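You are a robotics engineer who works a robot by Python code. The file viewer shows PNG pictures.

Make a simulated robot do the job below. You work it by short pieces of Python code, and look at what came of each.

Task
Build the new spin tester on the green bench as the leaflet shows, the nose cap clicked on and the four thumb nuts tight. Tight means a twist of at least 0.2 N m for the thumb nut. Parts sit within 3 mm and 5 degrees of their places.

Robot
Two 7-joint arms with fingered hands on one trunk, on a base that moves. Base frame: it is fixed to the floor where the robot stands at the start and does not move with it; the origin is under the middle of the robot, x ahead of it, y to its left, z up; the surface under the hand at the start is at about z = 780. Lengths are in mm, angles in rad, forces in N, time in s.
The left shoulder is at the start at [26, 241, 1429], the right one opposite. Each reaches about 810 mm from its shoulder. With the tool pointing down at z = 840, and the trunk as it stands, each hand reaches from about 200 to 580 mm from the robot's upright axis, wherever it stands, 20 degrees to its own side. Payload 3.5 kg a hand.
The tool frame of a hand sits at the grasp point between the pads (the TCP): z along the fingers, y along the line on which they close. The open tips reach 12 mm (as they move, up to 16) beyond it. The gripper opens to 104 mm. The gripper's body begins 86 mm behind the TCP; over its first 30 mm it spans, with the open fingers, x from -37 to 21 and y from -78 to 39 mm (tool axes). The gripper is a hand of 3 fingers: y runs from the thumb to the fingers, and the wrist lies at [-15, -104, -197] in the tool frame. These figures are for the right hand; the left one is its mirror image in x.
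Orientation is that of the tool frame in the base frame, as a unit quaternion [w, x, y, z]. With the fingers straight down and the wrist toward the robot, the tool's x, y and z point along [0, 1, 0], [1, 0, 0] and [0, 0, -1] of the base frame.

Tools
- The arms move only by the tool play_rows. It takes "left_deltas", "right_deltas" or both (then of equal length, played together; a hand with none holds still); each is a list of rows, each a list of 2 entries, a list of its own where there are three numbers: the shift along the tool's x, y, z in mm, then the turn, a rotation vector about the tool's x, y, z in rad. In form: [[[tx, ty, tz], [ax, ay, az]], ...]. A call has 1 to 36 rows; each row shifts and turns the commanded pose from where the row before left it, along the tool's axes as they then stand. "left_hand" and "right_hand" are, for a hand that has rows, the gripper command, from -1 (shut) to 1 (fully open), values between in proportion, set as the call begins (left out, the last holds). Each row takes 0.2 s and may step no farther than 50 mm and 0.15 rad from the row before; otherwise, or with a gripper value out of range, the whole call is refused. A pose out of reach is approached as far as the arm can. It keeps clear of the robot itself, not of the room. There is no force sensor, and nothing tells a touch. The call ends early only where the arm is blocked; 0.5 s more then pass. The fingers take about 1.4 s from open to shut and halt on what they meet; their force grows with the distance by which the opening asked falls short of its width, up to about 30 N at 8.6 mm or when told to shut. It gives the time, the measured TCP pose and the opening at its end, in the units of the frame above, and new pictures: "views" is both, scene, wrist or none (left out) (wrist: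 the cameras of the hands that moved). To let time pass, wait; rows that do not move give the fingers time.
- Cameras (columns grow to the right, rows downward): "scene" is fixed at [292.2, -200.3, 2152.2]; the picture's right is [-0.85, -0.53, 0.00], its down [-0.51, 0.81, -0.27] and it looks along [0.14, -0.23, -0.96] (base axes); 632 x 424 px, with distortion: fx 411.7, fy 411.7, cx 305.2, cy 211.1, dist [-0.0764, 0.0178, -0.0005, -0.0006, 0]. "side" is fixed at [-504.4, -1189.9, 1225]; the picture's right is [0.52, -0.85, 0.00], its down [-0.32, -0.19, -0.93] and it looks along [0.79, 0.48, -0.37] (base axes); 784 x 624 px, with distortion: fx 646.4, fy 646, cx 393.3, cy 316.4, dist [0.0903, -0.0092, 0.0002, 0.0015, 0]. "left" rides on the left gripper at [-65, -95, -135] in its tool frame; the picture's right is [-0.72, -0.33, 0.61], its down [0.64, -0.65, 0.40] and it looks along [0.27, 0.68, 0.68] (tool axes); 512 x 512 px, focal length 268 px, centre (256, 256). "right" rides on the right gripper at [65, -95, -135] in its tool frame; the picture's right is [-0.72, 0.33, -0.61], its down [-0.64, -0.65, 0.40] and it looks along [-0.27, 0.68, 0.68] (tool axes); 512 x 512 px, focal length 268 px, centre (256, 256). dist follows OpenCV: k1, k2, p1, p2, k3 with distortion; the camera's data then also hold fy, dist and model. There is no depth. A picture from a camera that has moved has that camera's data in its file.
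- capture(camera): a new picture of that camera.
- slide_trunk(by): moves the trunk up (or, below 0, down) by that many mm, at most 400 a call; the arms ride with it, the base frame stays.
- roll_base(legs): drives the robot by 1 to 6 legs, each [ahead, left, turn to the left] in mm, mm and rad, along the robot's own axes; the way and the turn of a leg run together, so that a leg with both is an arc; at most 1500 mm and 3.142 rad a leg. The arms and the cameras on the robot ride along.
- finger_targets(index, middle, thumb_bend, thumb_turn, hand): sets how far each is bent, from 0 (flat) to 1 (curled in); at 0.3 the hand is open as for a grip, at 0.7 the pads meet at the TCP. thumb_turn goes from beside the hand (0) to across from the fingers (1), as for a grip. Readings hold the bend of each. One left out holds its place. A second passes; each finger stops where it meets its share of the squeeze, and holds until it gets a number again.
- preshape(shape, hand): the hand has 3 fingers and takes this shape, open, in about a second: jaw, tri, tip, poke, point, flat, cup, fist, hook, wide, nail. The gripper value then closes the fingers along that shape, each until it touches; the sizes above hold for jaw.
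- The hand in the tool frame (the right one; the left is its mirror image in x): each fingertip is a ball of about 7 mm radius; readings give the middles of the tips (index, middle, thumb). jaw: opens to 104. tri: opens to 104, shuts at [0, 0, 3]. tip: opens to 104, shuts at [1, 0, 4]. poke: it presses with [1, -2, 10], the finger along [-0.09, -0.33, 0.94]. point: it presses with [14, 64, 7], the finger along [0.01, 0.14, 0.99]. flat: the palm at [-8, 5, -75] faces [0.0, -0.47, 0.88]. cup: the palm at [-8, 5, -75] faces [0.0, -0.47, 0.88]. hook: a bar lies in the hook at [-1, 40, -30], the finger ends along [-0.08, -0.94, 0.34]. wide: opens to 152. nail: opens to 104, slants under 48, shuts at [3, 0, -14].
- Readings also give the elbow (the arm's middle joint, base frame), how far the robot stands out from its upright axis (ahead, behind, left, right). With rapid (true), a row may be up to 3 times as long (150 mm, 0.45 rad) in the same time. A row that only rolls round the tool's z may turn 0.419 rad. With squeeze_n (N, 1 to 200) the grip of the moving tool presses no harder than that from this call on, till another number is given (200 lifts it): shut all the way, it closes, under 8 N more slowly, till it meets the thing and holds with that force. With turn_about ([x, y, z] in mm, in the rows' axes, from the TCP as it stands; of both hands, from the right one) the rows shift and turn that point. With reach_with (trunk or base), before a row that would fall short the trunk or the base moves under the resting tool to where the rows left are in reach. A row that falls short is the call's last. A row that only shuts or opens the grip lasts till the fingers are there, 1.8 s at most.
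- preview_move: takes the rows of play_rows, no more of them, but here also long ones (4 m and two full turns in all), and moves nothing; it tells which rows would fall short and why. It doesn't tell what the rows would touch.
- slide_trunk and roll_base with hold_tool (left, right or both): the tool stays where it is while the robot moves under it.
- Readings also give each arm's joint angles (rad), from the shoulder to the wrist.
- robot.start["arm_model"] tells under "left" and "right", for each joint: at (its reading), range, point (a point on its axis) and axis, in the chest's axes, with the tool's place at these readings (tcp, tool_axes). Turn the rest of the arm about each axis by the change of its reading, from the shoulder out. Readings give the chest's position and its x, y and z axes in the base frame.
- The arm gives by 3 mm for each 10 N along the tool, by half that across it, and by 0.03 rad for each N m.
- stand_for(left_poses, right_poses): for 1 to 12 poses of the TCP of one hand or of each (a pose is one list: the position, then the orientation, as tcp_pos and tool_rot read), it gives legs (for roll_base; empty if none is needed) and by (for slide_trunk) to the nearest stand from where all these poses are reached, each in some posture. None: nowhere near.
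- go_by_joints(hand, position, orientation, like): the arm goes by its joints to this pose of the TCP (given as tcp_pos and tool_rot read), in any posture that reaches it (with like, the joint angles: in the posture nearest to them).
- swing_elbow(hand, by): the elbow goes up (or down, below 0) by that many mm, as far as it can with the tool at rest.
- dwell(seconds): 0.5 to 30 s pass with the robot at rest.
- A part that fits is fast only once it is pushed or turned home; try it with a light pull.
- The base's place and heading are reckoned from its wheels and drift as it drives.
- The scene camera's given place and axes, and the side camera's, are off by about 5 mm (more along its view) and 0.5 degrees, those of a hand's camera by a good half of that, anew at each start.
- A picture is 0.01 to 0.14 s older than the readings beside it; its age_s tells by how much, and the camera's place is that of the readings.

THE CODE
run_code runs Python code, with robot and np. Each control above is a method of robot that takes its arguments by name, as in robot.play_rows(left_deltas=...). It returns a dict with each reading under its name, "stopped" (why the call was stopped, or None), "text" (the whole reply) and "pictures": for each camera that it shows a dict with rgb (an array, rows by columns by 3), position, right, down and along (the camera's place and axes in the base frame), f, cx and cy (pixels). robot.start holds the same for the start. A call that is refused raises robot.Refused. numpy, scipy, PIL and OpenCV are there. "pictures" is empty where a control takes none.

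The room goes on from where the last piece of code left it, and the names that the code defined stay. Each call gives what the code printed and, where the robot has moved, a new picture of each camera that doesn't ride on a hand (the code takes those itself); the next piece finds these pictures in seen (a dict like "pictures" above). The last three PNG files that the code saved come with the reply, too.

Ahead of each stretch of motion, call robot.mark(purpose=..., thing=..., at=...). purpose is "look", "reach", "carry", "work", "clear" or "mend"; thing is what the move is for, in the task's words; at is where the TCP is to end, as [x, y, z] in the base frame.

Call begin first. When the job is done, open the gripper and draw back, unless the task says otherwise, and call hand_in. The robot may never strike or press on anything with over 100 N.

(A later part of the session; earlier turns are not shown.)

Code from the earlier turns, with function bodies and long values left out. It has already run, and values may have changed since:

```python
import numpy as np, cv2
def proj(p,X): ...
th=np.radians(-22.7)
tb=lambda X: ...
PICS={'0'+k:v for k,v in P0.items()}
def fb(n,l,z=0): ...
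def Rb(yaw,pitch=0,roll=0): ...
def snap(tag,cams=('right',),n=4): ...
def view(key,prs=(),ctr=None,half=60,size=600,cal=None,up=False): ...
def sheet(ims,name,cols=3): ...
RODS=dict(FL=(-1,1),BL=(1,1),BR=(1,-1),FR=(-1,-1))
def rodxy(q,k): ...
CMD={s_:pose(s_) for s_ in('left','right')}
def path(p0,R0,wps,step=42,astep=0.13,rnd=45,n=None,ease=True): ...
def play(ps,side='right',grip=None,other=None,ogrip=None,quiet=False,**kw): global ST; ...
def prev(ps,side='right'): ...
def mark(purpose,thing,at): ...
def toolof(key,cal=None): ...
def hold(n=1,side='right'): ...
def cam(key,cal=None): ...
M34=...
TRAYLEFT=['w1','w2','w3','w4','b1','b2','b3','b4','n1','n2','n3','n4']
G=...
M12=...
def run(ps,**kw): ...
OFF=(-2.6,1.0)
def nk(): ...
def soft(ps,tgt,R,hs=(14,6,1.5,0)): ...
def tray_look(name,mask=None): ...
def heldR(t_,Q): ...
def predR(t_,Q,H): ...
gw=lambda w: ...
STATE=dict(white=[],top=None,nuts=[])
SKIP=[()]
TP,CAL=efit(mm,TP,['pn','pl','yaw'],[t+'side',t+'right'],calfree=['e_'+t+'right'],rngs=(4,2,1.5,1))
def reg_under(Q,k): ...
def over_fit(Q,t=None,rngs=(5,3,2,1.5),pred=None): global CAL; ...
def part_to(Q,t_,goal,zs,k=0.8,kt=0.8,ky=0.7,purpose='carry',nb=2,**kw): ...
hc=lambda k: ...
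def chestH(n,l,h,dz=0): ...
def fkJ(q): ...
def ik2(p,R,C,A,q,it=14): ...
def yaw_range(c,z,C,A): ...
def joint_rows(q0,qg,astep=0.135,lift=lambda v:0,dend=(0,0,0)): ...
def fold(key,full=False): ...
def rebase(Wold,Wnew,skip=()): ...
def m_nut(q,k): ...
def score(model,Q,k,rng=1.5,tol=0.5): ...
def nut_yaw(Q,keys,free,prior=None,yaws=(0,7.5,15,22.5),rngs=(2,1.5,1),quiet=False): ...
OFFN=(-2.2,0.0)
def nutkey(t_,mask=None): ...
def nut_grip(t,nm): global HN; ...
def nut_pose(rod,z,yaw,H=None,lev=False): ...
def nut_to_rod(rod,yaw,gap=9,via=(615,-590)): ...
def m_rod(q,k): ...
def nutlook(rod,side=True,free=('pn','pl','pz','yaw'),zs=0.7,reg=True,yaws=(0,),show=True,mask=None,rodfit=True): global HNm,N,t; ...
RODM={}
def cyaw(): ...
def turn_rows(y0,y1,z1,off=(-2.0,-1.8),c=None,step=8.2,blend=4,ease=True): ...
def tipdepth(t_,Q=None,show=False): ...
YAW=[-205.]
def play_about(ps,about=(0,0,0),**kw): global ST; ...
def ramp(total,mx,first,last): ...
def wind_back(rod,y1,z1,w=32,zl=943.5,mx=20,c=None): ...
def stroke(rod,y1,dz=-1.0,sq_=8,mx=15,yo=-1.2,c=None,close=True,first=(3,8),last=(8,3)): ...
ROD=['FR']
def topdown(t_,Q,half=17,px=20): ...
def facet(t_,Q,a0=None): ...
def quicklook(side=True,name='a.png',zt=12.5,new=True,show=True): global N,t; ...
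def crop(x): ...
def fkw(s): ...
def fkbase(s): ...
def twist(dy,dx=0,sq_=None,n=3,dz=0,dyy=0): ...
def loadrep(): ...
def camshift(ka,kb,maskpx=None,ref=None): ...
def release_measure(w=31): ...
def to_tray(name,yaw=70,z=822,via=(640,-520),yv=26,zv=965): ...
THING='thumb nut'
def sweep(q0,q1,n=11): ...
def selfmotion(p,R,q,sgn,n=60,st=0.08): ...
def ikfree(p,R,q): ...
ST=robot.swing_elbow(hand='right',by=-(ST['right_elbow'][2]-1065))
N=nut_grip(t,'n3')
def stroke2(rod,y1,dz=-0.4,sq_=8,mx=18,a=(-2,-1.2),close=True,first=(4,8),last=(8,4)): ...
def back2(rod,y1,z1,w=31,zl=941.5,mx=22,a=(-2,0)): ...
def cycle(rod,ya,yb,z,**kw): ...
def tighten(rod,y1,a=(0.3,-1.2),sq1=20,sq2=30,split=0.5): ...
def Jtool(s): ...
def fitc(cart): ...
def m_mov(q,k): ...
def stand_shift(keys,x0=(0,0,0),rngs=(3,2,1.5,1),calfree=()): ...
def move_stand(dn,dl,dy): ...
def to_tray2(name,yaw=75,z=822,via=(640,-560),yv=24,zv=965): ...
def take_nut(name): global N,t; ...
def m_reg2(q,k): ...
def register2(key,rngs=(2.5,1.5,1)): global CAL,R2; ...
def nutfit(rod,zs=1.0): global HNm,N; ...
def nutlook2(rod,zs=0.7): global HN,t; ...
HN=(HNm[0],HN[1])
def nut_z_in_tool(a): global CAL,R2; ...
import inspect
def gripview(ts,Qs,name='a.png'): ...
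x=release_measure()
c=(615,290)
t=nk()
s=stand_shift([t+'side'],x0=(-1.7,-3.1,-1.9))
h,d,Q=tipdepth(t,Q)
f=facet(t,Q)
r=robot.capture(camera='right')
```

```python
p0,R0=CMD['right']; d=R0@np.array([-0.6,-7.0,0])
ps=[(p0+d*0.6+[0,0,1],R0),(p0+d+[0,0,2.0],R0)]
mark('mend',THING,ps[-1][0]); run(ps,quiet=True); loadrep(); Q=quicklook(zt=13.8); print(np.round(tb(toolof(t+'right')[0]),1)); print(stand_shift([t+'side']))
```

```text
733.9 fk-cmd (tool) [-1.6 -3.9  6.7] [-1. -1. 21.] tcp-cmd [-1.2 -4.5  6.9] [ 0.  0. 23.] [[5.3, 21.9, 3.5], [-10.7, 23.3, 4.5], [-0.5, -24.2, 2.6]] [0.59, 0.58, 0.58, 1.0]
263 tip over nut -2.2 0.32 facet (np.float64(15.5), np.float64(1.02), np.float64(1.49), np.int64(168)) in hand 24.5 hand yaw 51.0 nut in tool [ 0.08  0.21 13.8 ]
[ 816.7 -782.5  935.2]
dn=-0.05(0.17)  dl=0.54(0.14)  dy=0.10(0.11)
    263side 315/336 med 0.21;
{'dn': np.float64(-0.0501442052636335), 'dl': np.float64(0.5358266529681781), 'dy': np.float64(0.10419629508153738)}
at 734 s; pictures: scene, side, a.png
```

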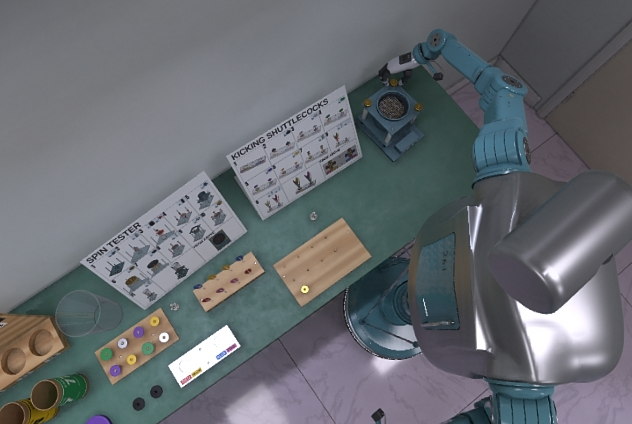

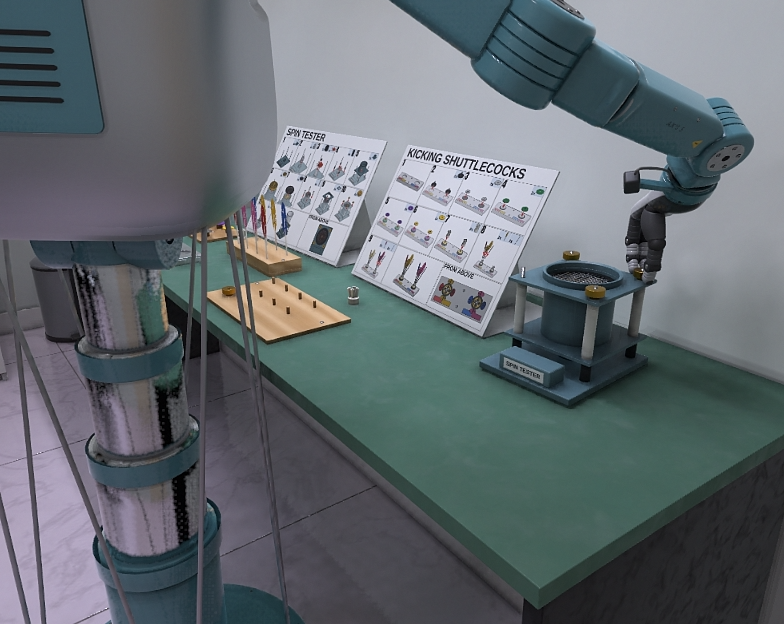

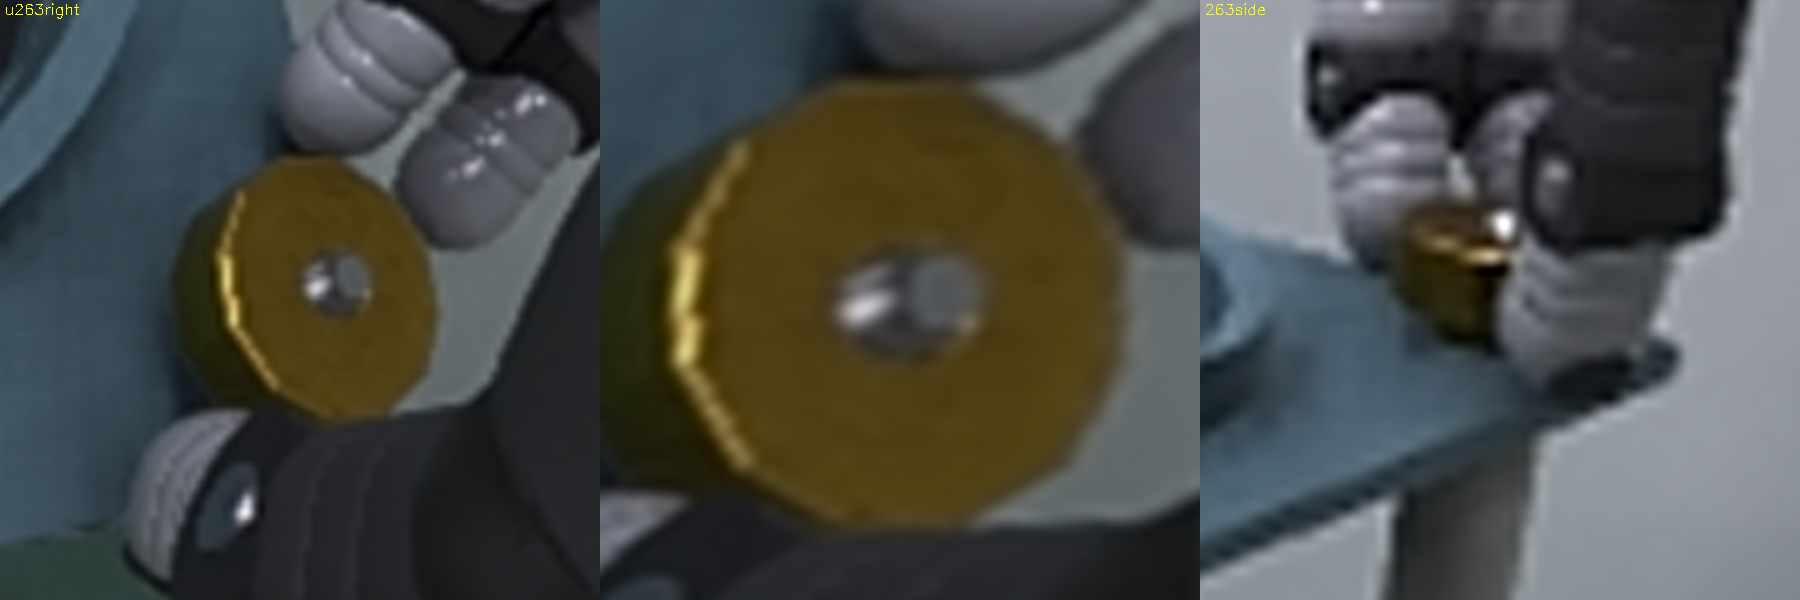

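```python
mark('work',THING,CMD['right'][0]); play(hold(1),grip=-1,squeeze_n=15,quiet=True); loadrep()
f=np.array(ST['right_fingertips']); gap=f[:2,1].mean()-f[2,1]; print('gap',gap)
QA=quicklook(show=False,zt=13.5); tA=t
if gap>29:
    twist(-12,dx=0,n=2)
    Q=quicklook(show=False,zt=13.5)
gripview([tA,t],[QA,Q])
```

```text
735.1 fk-cmd (tool) [-1.8 -4.7  7.1] [ 0. -0. 24.] tcp-cmd [-1.2 -4.4  6.9] [ 0.  0. 23.] [[5.3, 15.3, 3.9], [-10.2, 13.3, 4.6], [0.2, -19.1, 3.0]] [0.64, 0.65, 0.61, 1.0]
gap 33.400000000000006
264 tip over nut -2.2 0.67 facet (np.float64(16.0), np.float64(0.82), np.float64(1.13), np.int64(169)) in hand 25.0 hand yaw 51.0 nut in tool [ 0.4  -0.56 13.5 ]
736.0 fk-cmd (tool) [-1.3 -3.4  6.7] [ 0.  3. 18.] tcp-cmd [-1.5 -4.3  6.8] [ 3.  0. 18.] [[6.2, 13.6, 3.3], [-11.1, 12.3, 3.6], [-2.2, -19.2, 2.2]] [0.65, 0.67, 0.62, 1.0]
265 tip over nut -2.0 0.58 facet (np.float64(14.5), np.float64(0.73), np.float64(0.98), np.int64(147)) in hand 5.2 hand yaw 39.3 nut in tool [-0.29 -0.74 13.5 ]
at 736 s; pictures: scene, side, a.png
```

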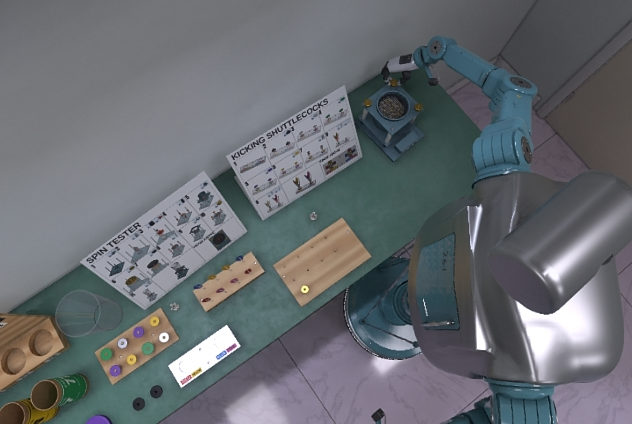

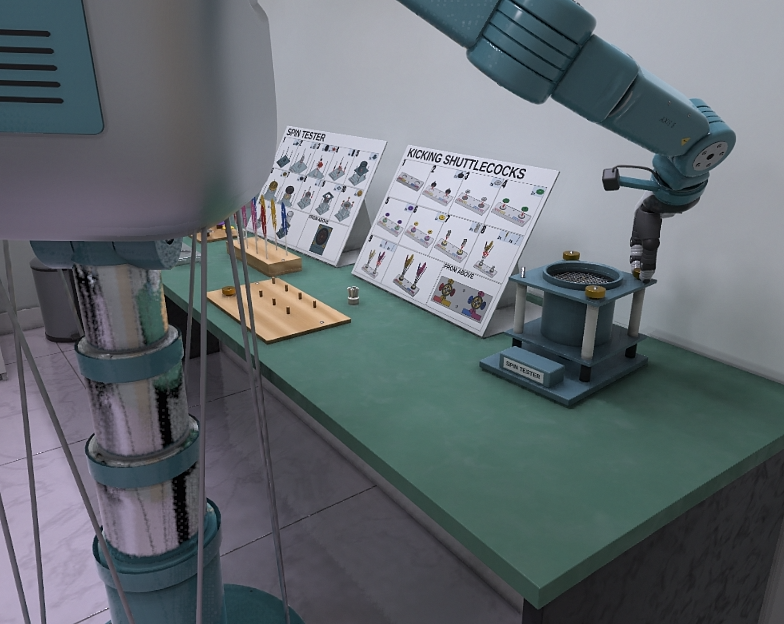

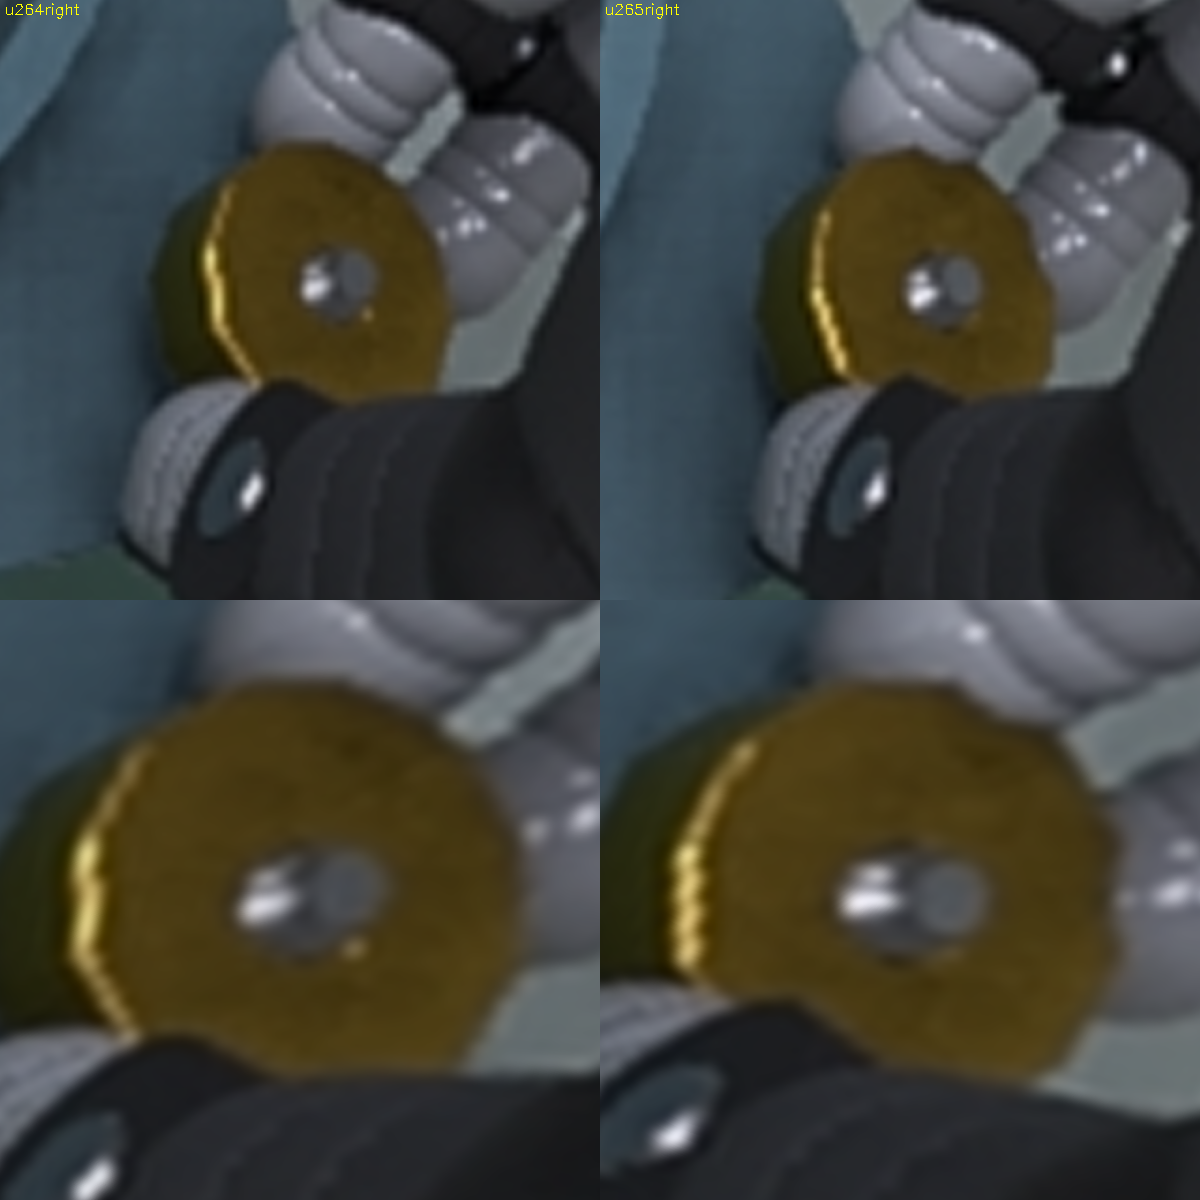

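```python
tA=t; QA=Q
twist(-12,dx=-0.5,sq_=21,n=2)
Q=quicklook(show=False,zt=13.5); gripview([tA,t],[QA,Q])
```

```text
736.8 fk-cmd (tool) [-3.1 -3.4  7.1] [ 3.  2. 16.] tcp-cmd [-3.5 -4.7  5.5] [ 1.  4. 15.] [[6.6, 13.2, 3.0], [-9.8, 11.6, 4.0], [-3.2, -18.0, 3.3]] [0.66, 0.67, 0.62, 1.0]
266 tip over nut -2.1 0.36 facet (np.float64(15.5), np.float64(0.68), np.float64(1.2), np.int64(139)) in hand 18.1 hand yaw 27.4 nut in tool [ 0.43 -1.4  13.51]
at 737 s; pictures: scene, side, a.png
```

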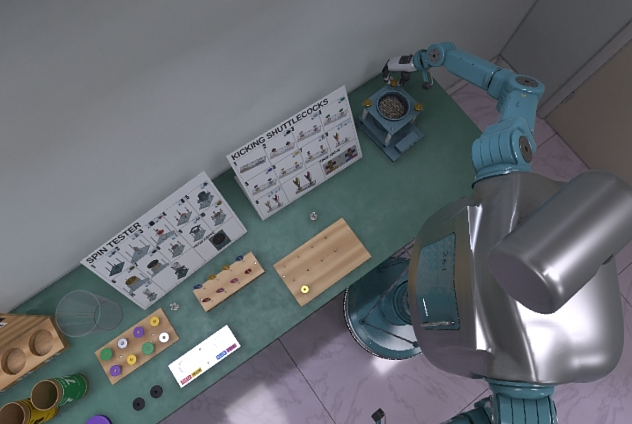

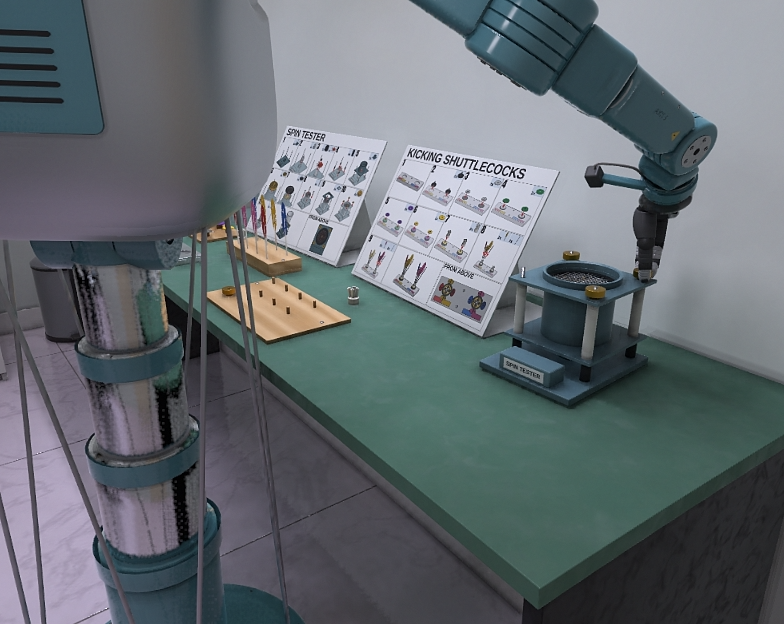

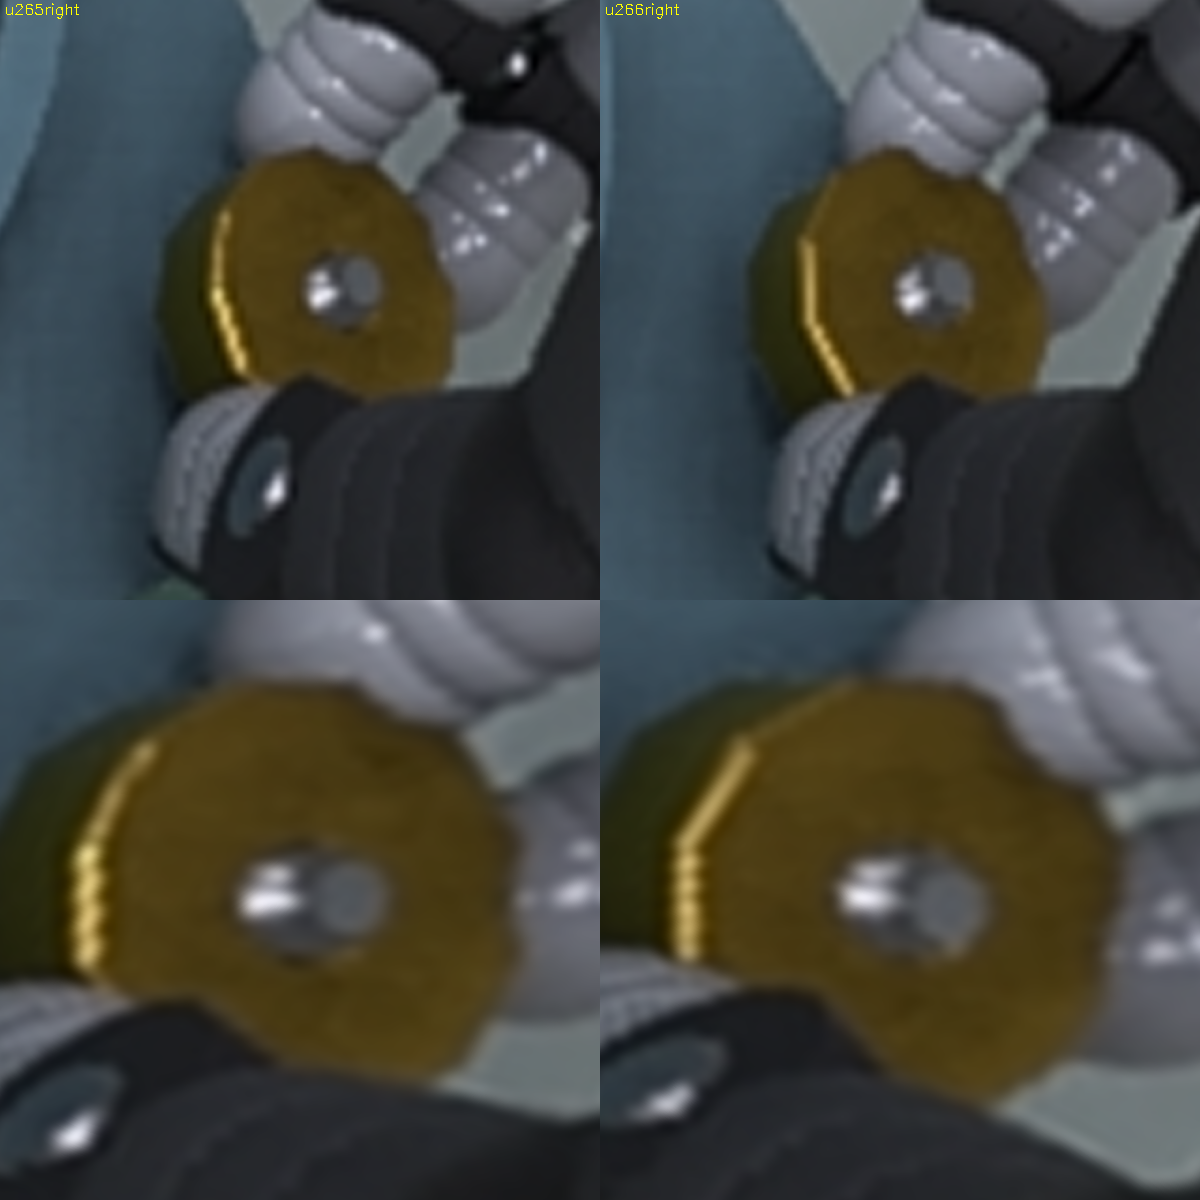

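```python
tA=t; QA=Q
twist(-14,dx=0,sq_=29,n=3)
Q=quicklook(show=False,zt=13.5); gripview([tA,t],[QA,Q])
```

```text
737.9 fk-cmd (tool) [-8.6 -5.   7.5] [ 3. -2. 20.] tcp-cmd [-8.9 -4.7  6.1] [ 3. -0. 19.] [[0.2, 13.7, 3.4], [-11.6, 5.9, -0.2], [-2.0, -15.5, 0.9]] [0.65, 0.71, 0.62, 1.0]
267 tip over nut -1.45 2.67 facet (np.float64(10.5), np.float64(0.45), np.float64(0.99), np.int64(32)) in hand 27.4 hand yaw 13.1 nut in tool [-0.97 -2.36 13.5 ]
at 738 s; pictures: scene, side, a.png
```

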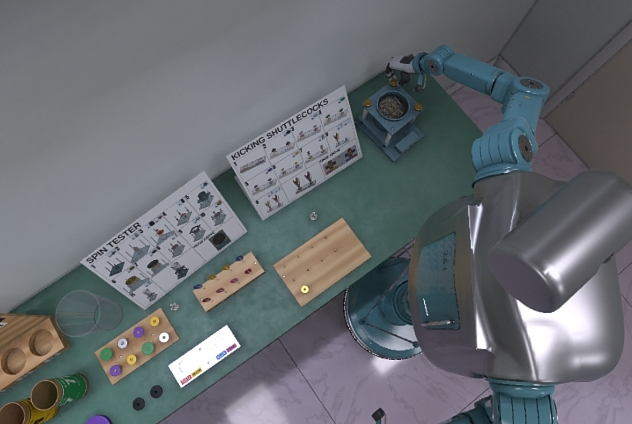

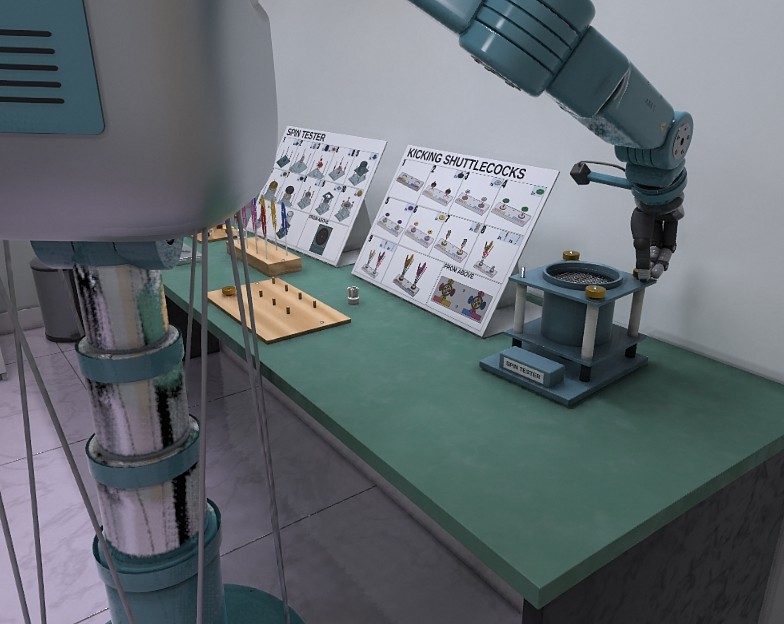

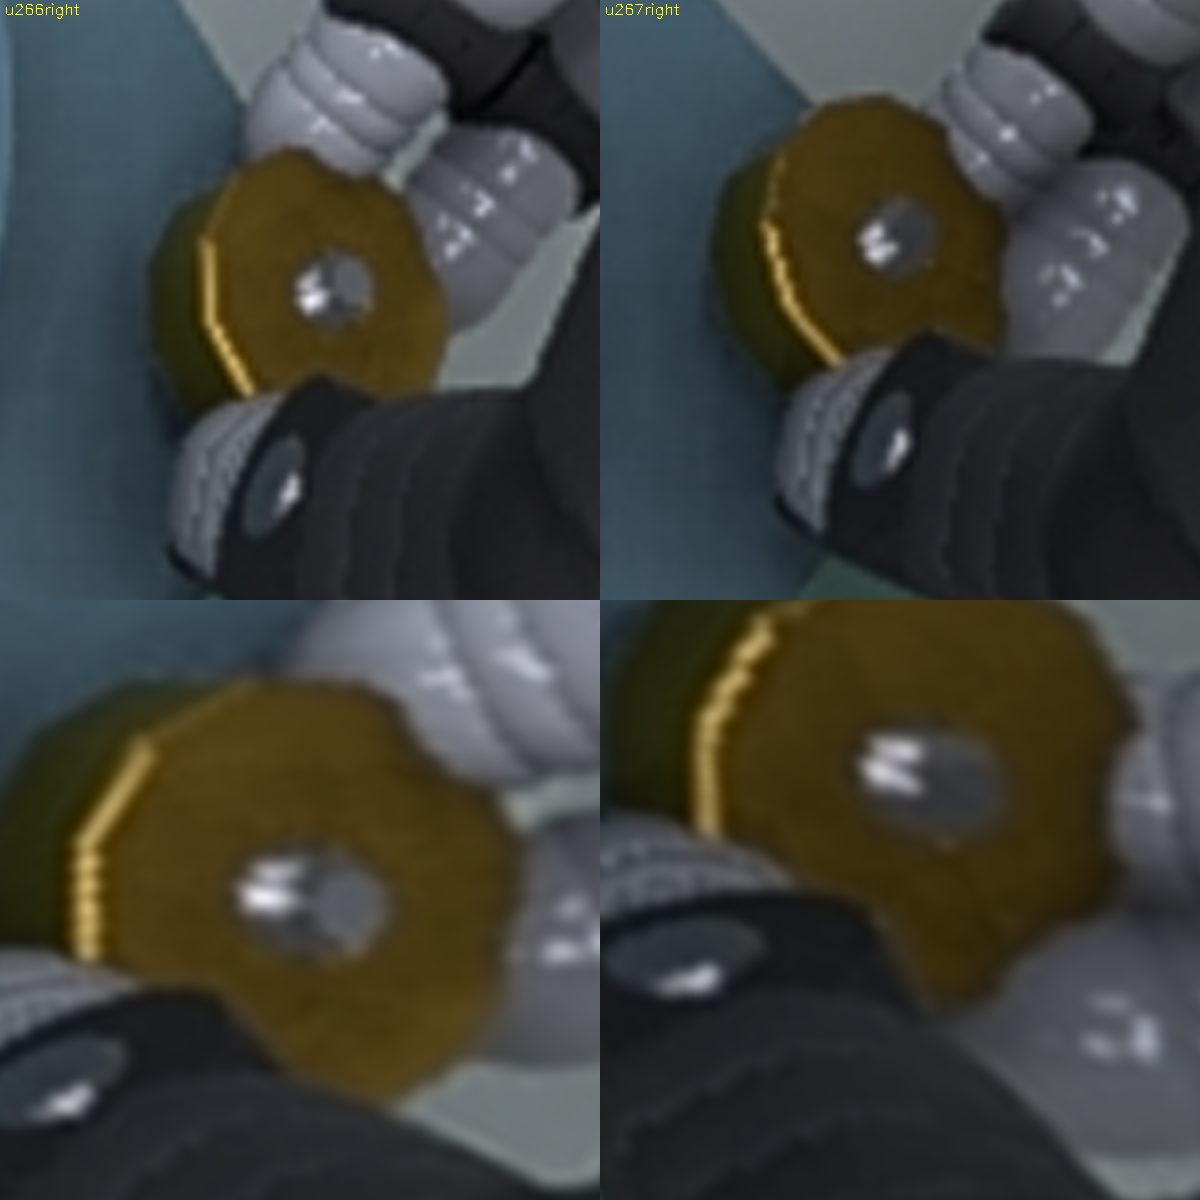

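```python
x=release_measure(); print(np.round(x,2)); print(stand_shift([t+'side']))
```

```text
739.4 fk-cmd (tool) [-4.9 -2.3  4.9] [ 0.  1. 20.] tcp-cmd [-4.8 -2.   6. ] [ 0.  3. 19.] [[5.5, 22.6, 3.2], [-10.8, 22.5, 3.8], [0.2, -25.0, 3.6]] [0.58, 0.58, 0.58, 1.0]
dq [ 3.  1.  0.  7. -7. -3. 12.]
268 tip over nut -3.0 1.5 facet (np.float64(1.0), np.float64(1.14), np.float64(1.48), np.int64(55)) in hand 17.7 hand yaw 13.3 nut in tool [-0.36 -0.89 12.5 ]
shift (tool) [-0.98  0.81 -1.28] turn mrad [-2.18  6.37 -2.75] sd [0.03 0.03 0.2  2.06 1.93 0.29] n 300 296 299 med 0.09845346098845198
twist held about -0.084 N m; side force [ 6.54 -5.42]
[-0.98  0.81 -1.28 -2.18  6.37 -2.75]
dn=-0.03(0.17)  dl=0.68(0.14)  dy=0.20(0.11)
    268side 315/336 med 0.20;
{'dn': np.float64(-0.03131900083026473), 'dl': np.float64(0.676109919493489), 'dy': np.float64(0.19624005620271334)}
at 739 s; pictures: scene, side, a.png
```

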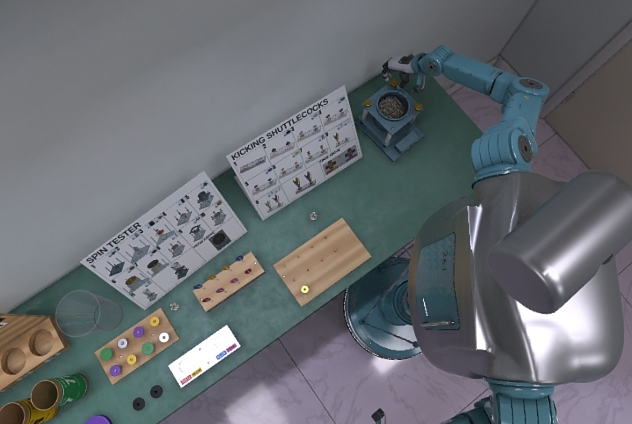

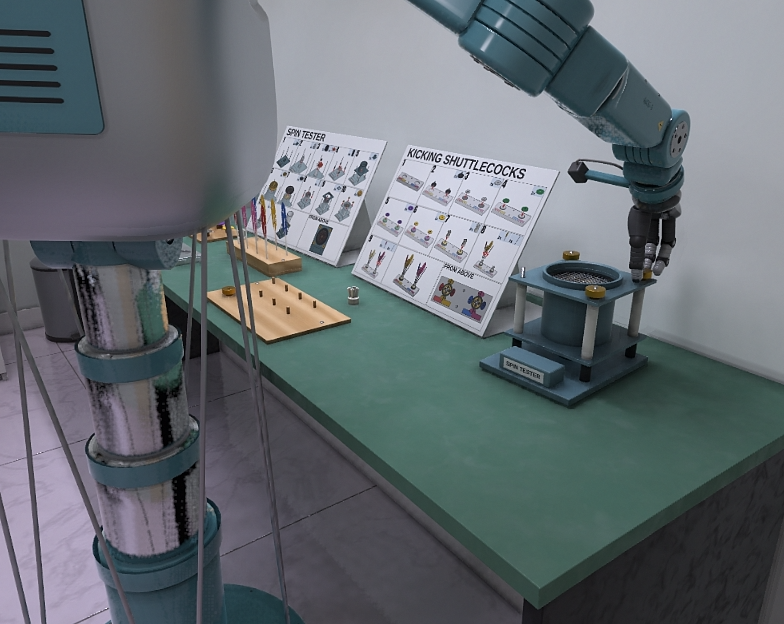

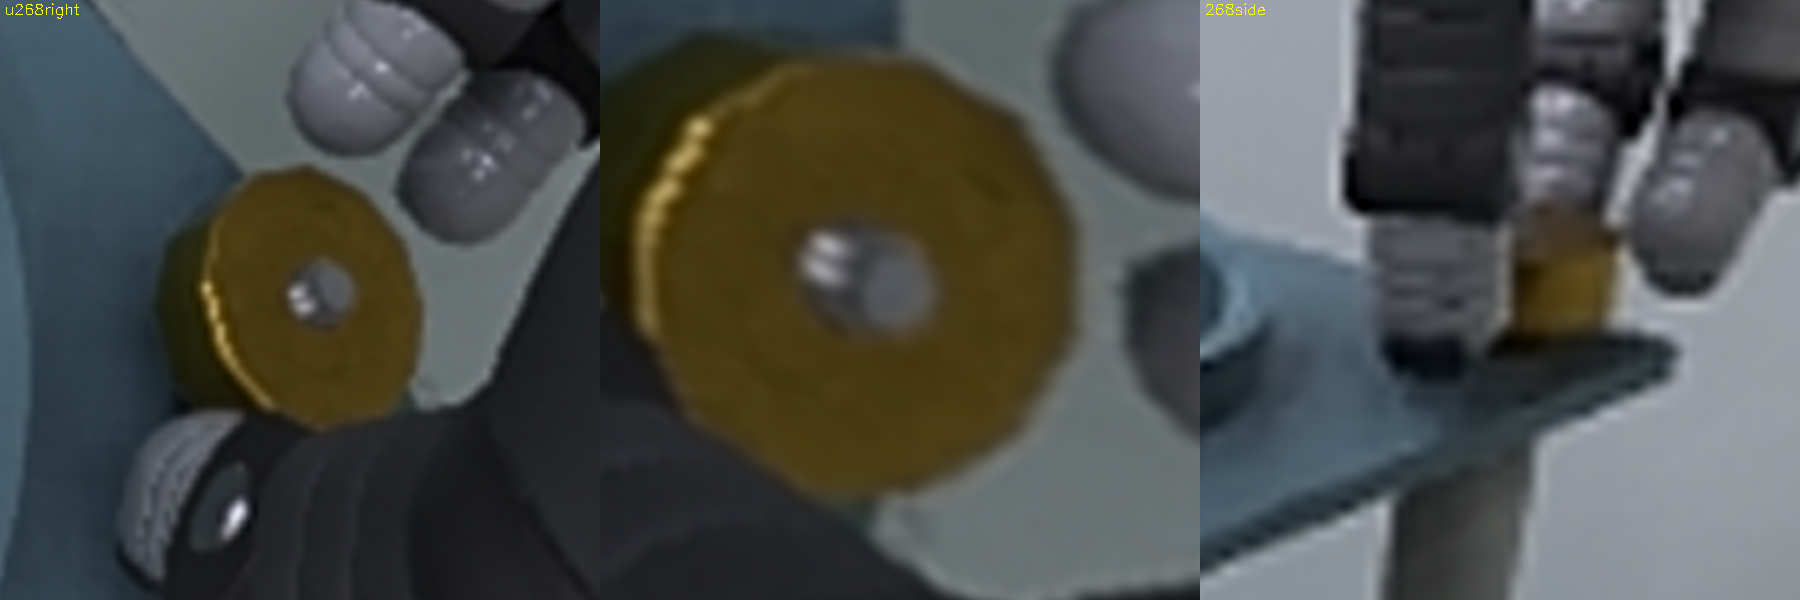

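```python
STATE['nuts'].append('BR'); SKIP[0]=(); print(STATE['nuts'],TRAYLEFT,G['n1n'],G['n1l'],OFF,OFFN, CAL.get('W'))
for yw in (75,80,88):
    ps,tgt,_=to_tray2('n1',yaw=yw); print(yw,len(ps),prev(ps)[:300])
for p,R in ps: print(np.round(tb(p)),round(np.degrees(np.arctan2(R[1,1],R[0,1])-th)),end='; ')
```

```text
['FR', 'BL', 'BR'] ['n1'] 443.83431837807825 -143.73291415176806 (-2.6, 1.0) (-2.2, 0.0) [-2.56  2.94  4.08 -0.51  1.04  6.15]
75 23 every row is in reach
right fingertips at the last pose, as now bent (base frame): [[374.0, -284.0, 813.0], [387.0, -293.0, 813.0], [349.0, -323.0, 814.0]]
80 23 every row is in reach
right fingertips at the last pose, as now bent (base frame): [[372.0, -284.0, 813.0], [386.0, -292.0, 813.0], [351.0, -325.0, 814.0]]
88 23 every row is in reach
right fingertips at the last pose, as now bent (base frame): [[369.0, -283.0, 813.0], [384.0, -289.0, 813.0], [353.0, -327.0, 814.0]]
[ 823. -781.  959.] 15; [ 799. -754.  974.] 16; [ 770. -722.  976.] 17; [ 741. -689.  978.] 18; [ 714. -656.  978.] 19; [ 687. -622.  974.] 21; [ 661. -588.  969.] 23; [ 637. -553.  963.] 25; [ 618. -515.  955.] 32; [ 599. -477.  947.] 38; [ 580. -439.  939.] 45; [ 561. -401.  930.] 52; [ 542. -363.  922.] 58; [ 523. -325.  914.] 65; [ 504. -288.  906.] 72; [ 485. -250.  897.] 78; [ 466. -212.  889.] 85; [ 452. -177.  869.] 88; [ 445. -154.  846.] 88; [ 442. -144.  836.] 88; [ 442. -144.  828.] 88; [ 442. -144.  824.] 88; [ 442. -144.  822.] 88; def yaw_range(c,z,C,A):
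    q0=np.array([-0.5,0.6,0.2,1.5,0.4,-0.7,0.5]); q0,e,_=ik2(np.r_[c,z],Rb(10),C,A,q0,30)
    if e>2: return None
    out=[]
    for s in(-1,1):
        q=q0; y=10
        while abs(y-10)<230:
            q1,e,O=ik2(np.r_[c,z],Rb(y+s*10),C,A,q,9)
            if e>2 or q1[3]<0.35: break
            q=q1; y+=s*10
        out.append(y)
    return out

at 739 s; pictures: scene, side
```

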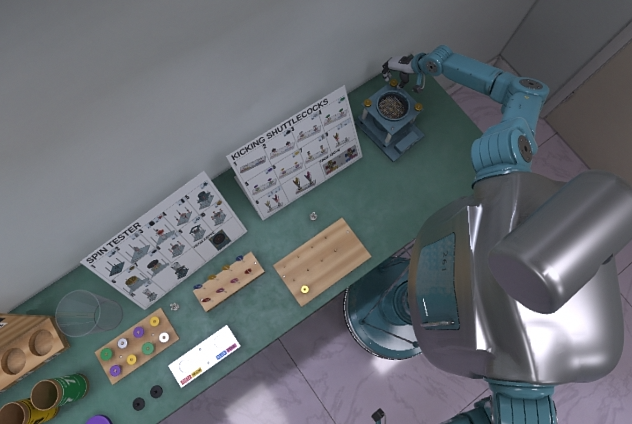

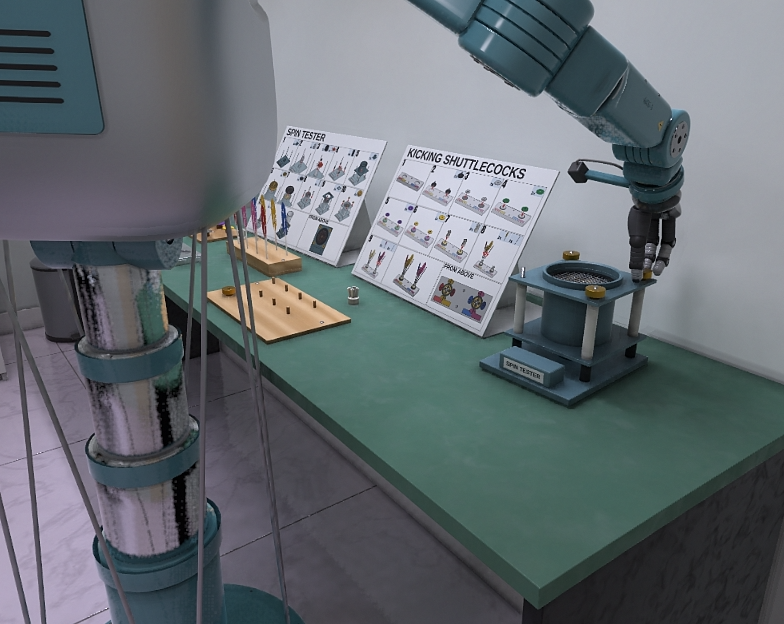

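```python
ps,tgt,yw=to_tray2('n1',yaw=75)
mark('reach',THING,tgt); run(ps,grip=gw(36),squeeze_n=5); YAW[0]=yw
t=tray_look('n1')
```

```text
right t=744.4 at [ 452.6  -140.31  817.8 ] yaw 73.8 meas-cmd [10.9   2.86 -4.2 ] rot [  1.86   2.13 -20.93] w=36.4 q=[0.271, 0.045, -0.764, 1.216, -0.068, -0.761, 0.452] chest z 1387.1 stopped=None

    269right 48/120 med 0.18;
e [-0.79  1.39  0.86 -2.91  0.86  4.01] tcp [ 445.45 -140.25  820.1 ]
part in tool [ 0.62 -3.79 -0.  ] tilt [    0.04     0.9  -1000.  ]
at 744 s; pictures: scene, side, a.png
```

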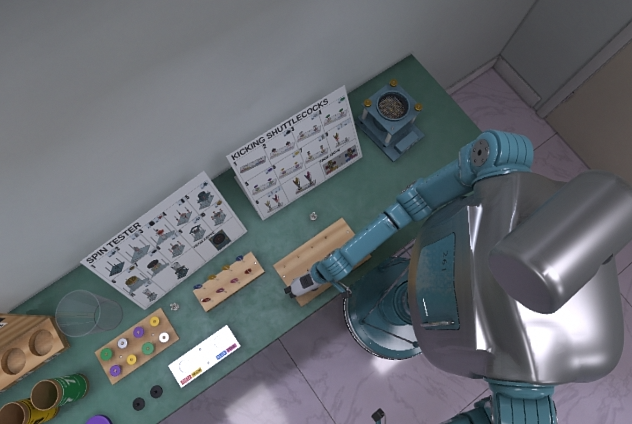

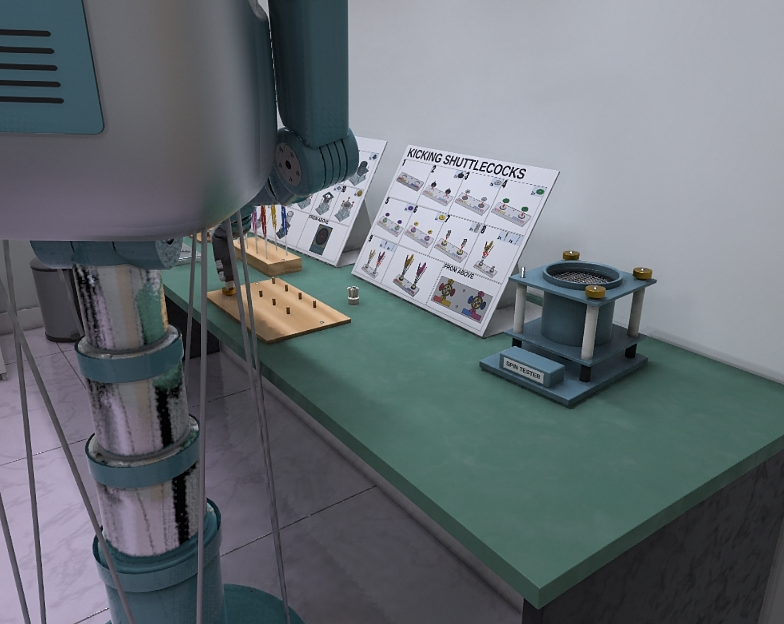

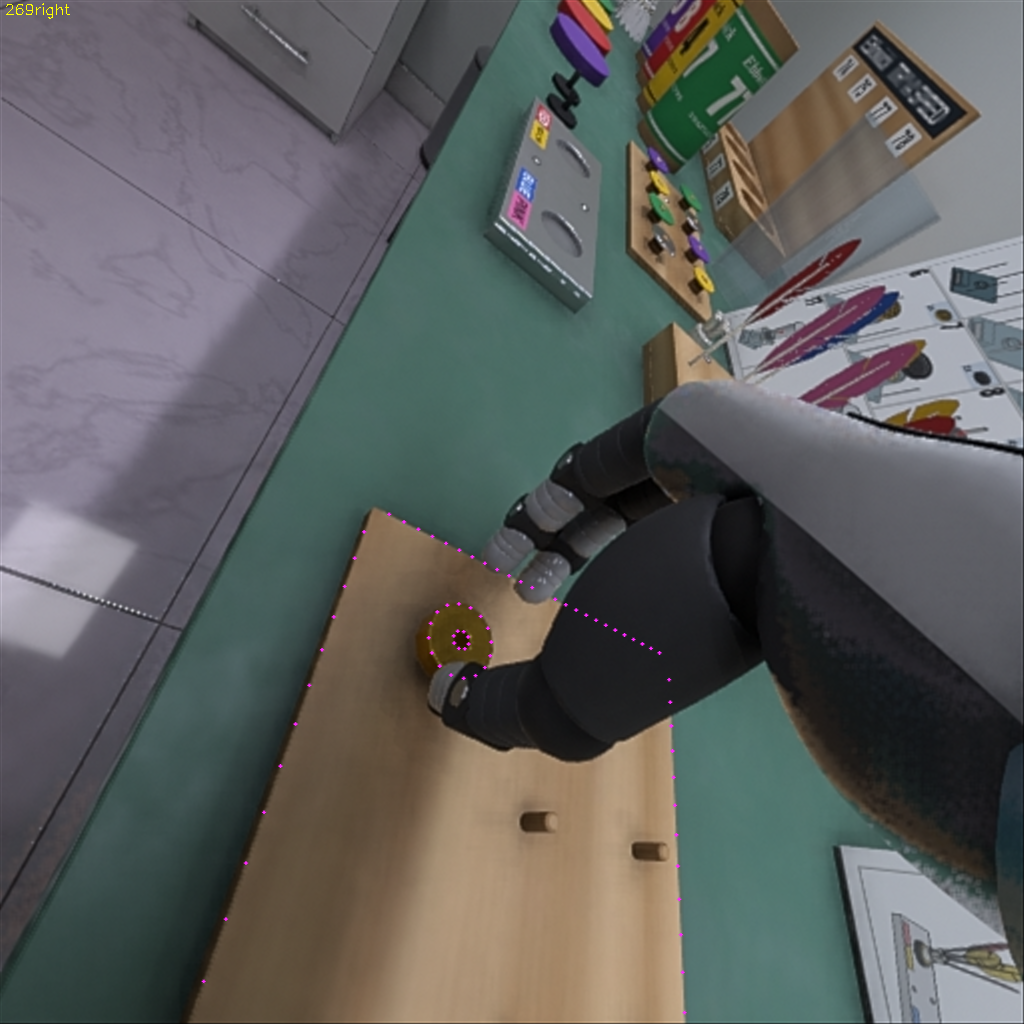

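```python
take_nut('n1'); print(N,HN)
```

```text
270right 44/120 med 0.13;
e [-1.24 -0.2   0.18 -2.03  0.99  4.98] tcp [ 442.79 -143.71  803.44]
part in tool [-1.01  0.26  0.  ] tilt [    2.18    -0.06 -1000.  ]
right t=747.7 at [ 448.82 -143.19  800.7 ] yaw 73.8 meas-cmd [ 6.79  0.13 -2.74] rot [  1.92   3.64 -11.47] w=19.5 q=[0.264, 0.024, -0.763, 1.147, -0.098, -0.702, 0.469] chest z 1387.1 stopped=None
[[6.8, 13.9, 3.6], [-10.4, 15.3, 4.1], [1.2, -19.7, 1.9]]

    271right 45/544 med 0.19;
e [-1.47  0.75  0.7  -0.49 -1.26  6.14] tcp [ 441.4  -142.66  802.88]
pn=444.27(0.26)  pl=-144.28(0.26)  yaw=-2.06(2.43)  pz=790.81(0.29)  tn=2.24(10.46)  tl=0.61(12.70)
    u271right 54/82 med 0.21;
in tool [-3.16 -0.81 12.08] [  -4.97    2.27 -999.99]
{'pn': np.float64(444.2650558620393), 'pl': np.float64(-144.28161406178026), 'pz': np.float64(790.8079566956529), 'yaw': np.float64(-2.0555097288935906), 'tn': np.float64(2.239564462619679), 'tl': np.float64(0.6075199856647939), 'Rn': 12.9, 'H': 13.4, 'hb': 4.8, 'ri': 3.25} (array([-3.16, -0.81, 12.08]), array([[-0.97,  0.23, -0.  ],
       [ 0.23,  0.97,  0.  ],
       [ 0.01,  0.  , -1.  ]]))
at 748 s; pictures: scene, side, a.png
```

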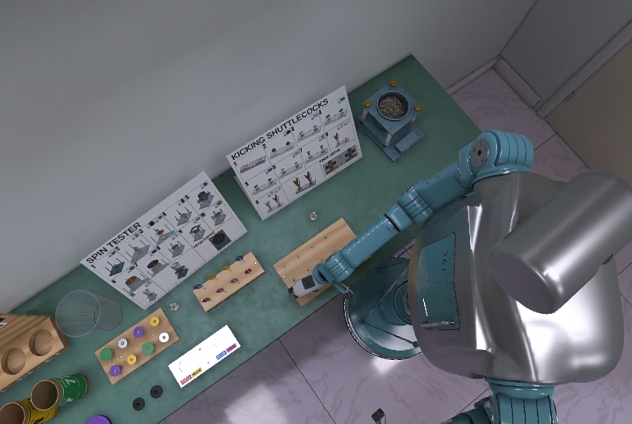

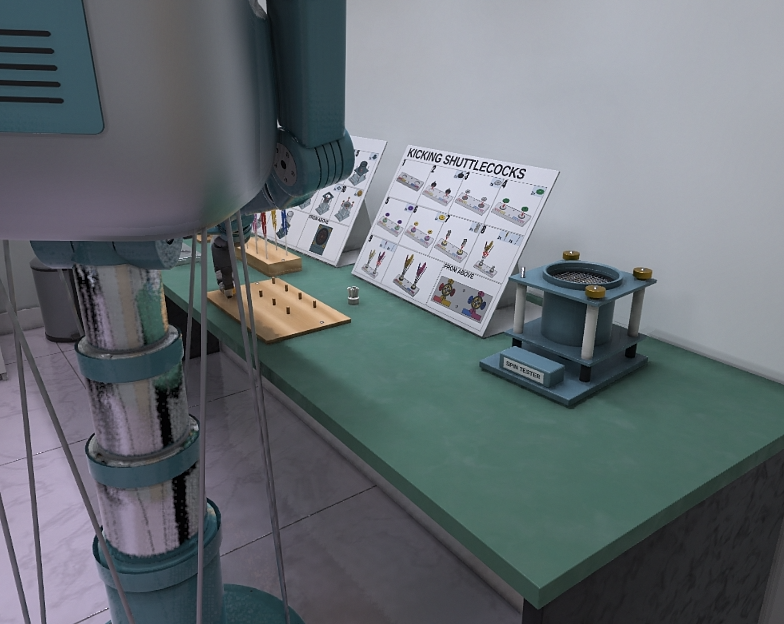

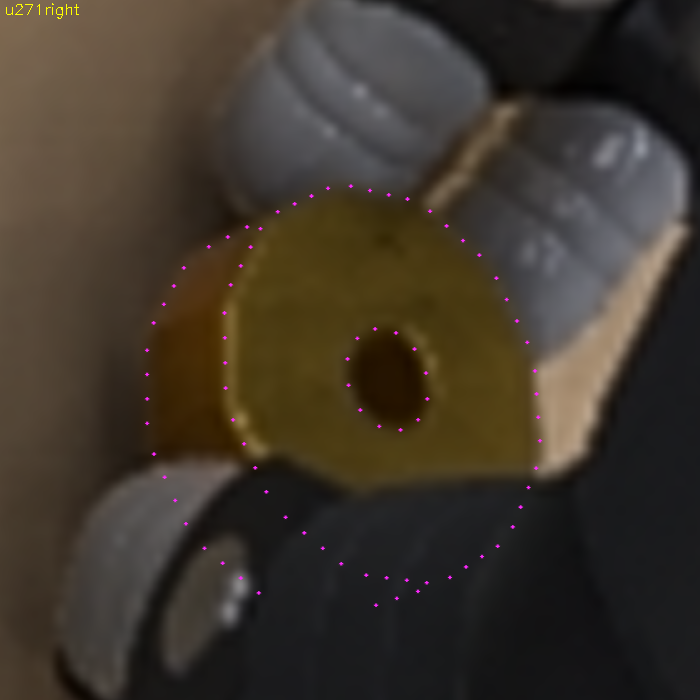

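```python
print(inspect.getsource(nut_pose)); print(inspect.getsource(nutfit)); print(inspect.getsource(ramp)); print(rodxy('FL'),tb(np.r_[rodxy('FL')[:2],0]) if False else '', RODS, G['rz'])
def plan_rod(rod,yaw,gap=9,via=(615,-590)):
    p0,R0=CMD['right']; tgt,R=nut_pose(rod,G['rz']+gap,yaw); y0=np.degrees(np.arctan2(R0[1,1],R0[0,1])-th)
    ps0=[(p0+[0,0,h],R0) for h in(3,9,19)]
    w=[(np.r_[(p0+fb(10,-25))[:2],885],None),(fb(*via,985),Rb(y0+(yaw-y0)*0.55)),(np.r_[tgt[:2],tgt[2]+20],R),(tgt+[0,0,15],R)]
    return ps0+soft(path(*ps0[-1],w,step=42,rnd=35),tgt,R,(8,3.5,1,0))
for yw in (165,180,190,200):
    ps=plan_rod('FL',yw,6,via=(605,-590)); n=len(ps); p,R=ps[-1]
    ex=[(p-[0,0,18],Rb(y)) for y in np.linspace(yw,-58,36-n)]
    print(yw,n,np.round(tb(p),1),prev(ps+ex)[:400])
```

```text
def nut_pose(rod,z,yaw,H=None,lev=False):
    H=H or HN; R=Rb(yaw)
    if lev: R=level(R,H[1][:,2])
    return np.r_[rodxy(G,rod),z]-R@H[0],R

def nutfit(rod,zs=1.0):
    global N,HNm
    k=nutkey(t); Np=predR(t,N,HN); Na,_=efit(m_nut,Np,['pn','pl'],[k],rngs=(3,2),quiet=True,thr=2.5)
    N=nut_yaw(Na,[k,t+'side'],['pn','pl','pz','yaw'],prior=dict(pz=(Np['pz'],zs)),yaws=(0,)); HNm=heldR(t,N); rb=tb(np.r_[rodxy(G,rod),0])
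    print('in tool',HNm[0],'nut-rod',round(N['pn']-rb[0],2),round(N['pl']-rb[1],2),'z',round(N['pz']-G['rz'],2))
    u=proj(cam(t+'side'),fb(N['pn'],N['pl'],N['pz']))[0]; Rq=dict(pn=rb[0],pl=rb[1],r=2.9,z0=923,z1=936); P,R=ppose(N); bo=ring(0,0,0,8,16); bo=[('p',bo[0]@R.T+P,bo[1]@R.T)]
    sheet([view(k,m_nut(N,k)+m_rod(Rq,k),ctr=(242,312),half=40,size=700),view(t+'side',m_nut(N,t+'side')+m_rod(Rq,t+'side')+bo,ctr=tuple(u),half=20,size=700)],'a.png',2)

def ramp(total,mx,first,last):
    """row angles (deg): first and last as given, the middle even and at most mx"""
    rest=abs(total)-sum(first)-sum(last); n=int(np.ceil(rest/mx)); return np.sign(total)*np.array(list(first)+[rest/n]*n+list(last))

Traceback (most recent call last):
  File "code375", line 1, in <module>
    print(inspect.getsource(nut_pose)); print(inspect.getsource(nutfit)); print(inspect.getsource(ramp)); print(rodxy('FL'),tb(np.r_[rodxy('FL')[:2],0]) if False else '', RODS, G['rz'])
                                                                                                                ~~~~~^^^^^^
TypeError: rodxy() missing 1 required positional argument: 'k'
at 748 s; pictures: none, as the robot has not moved
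```

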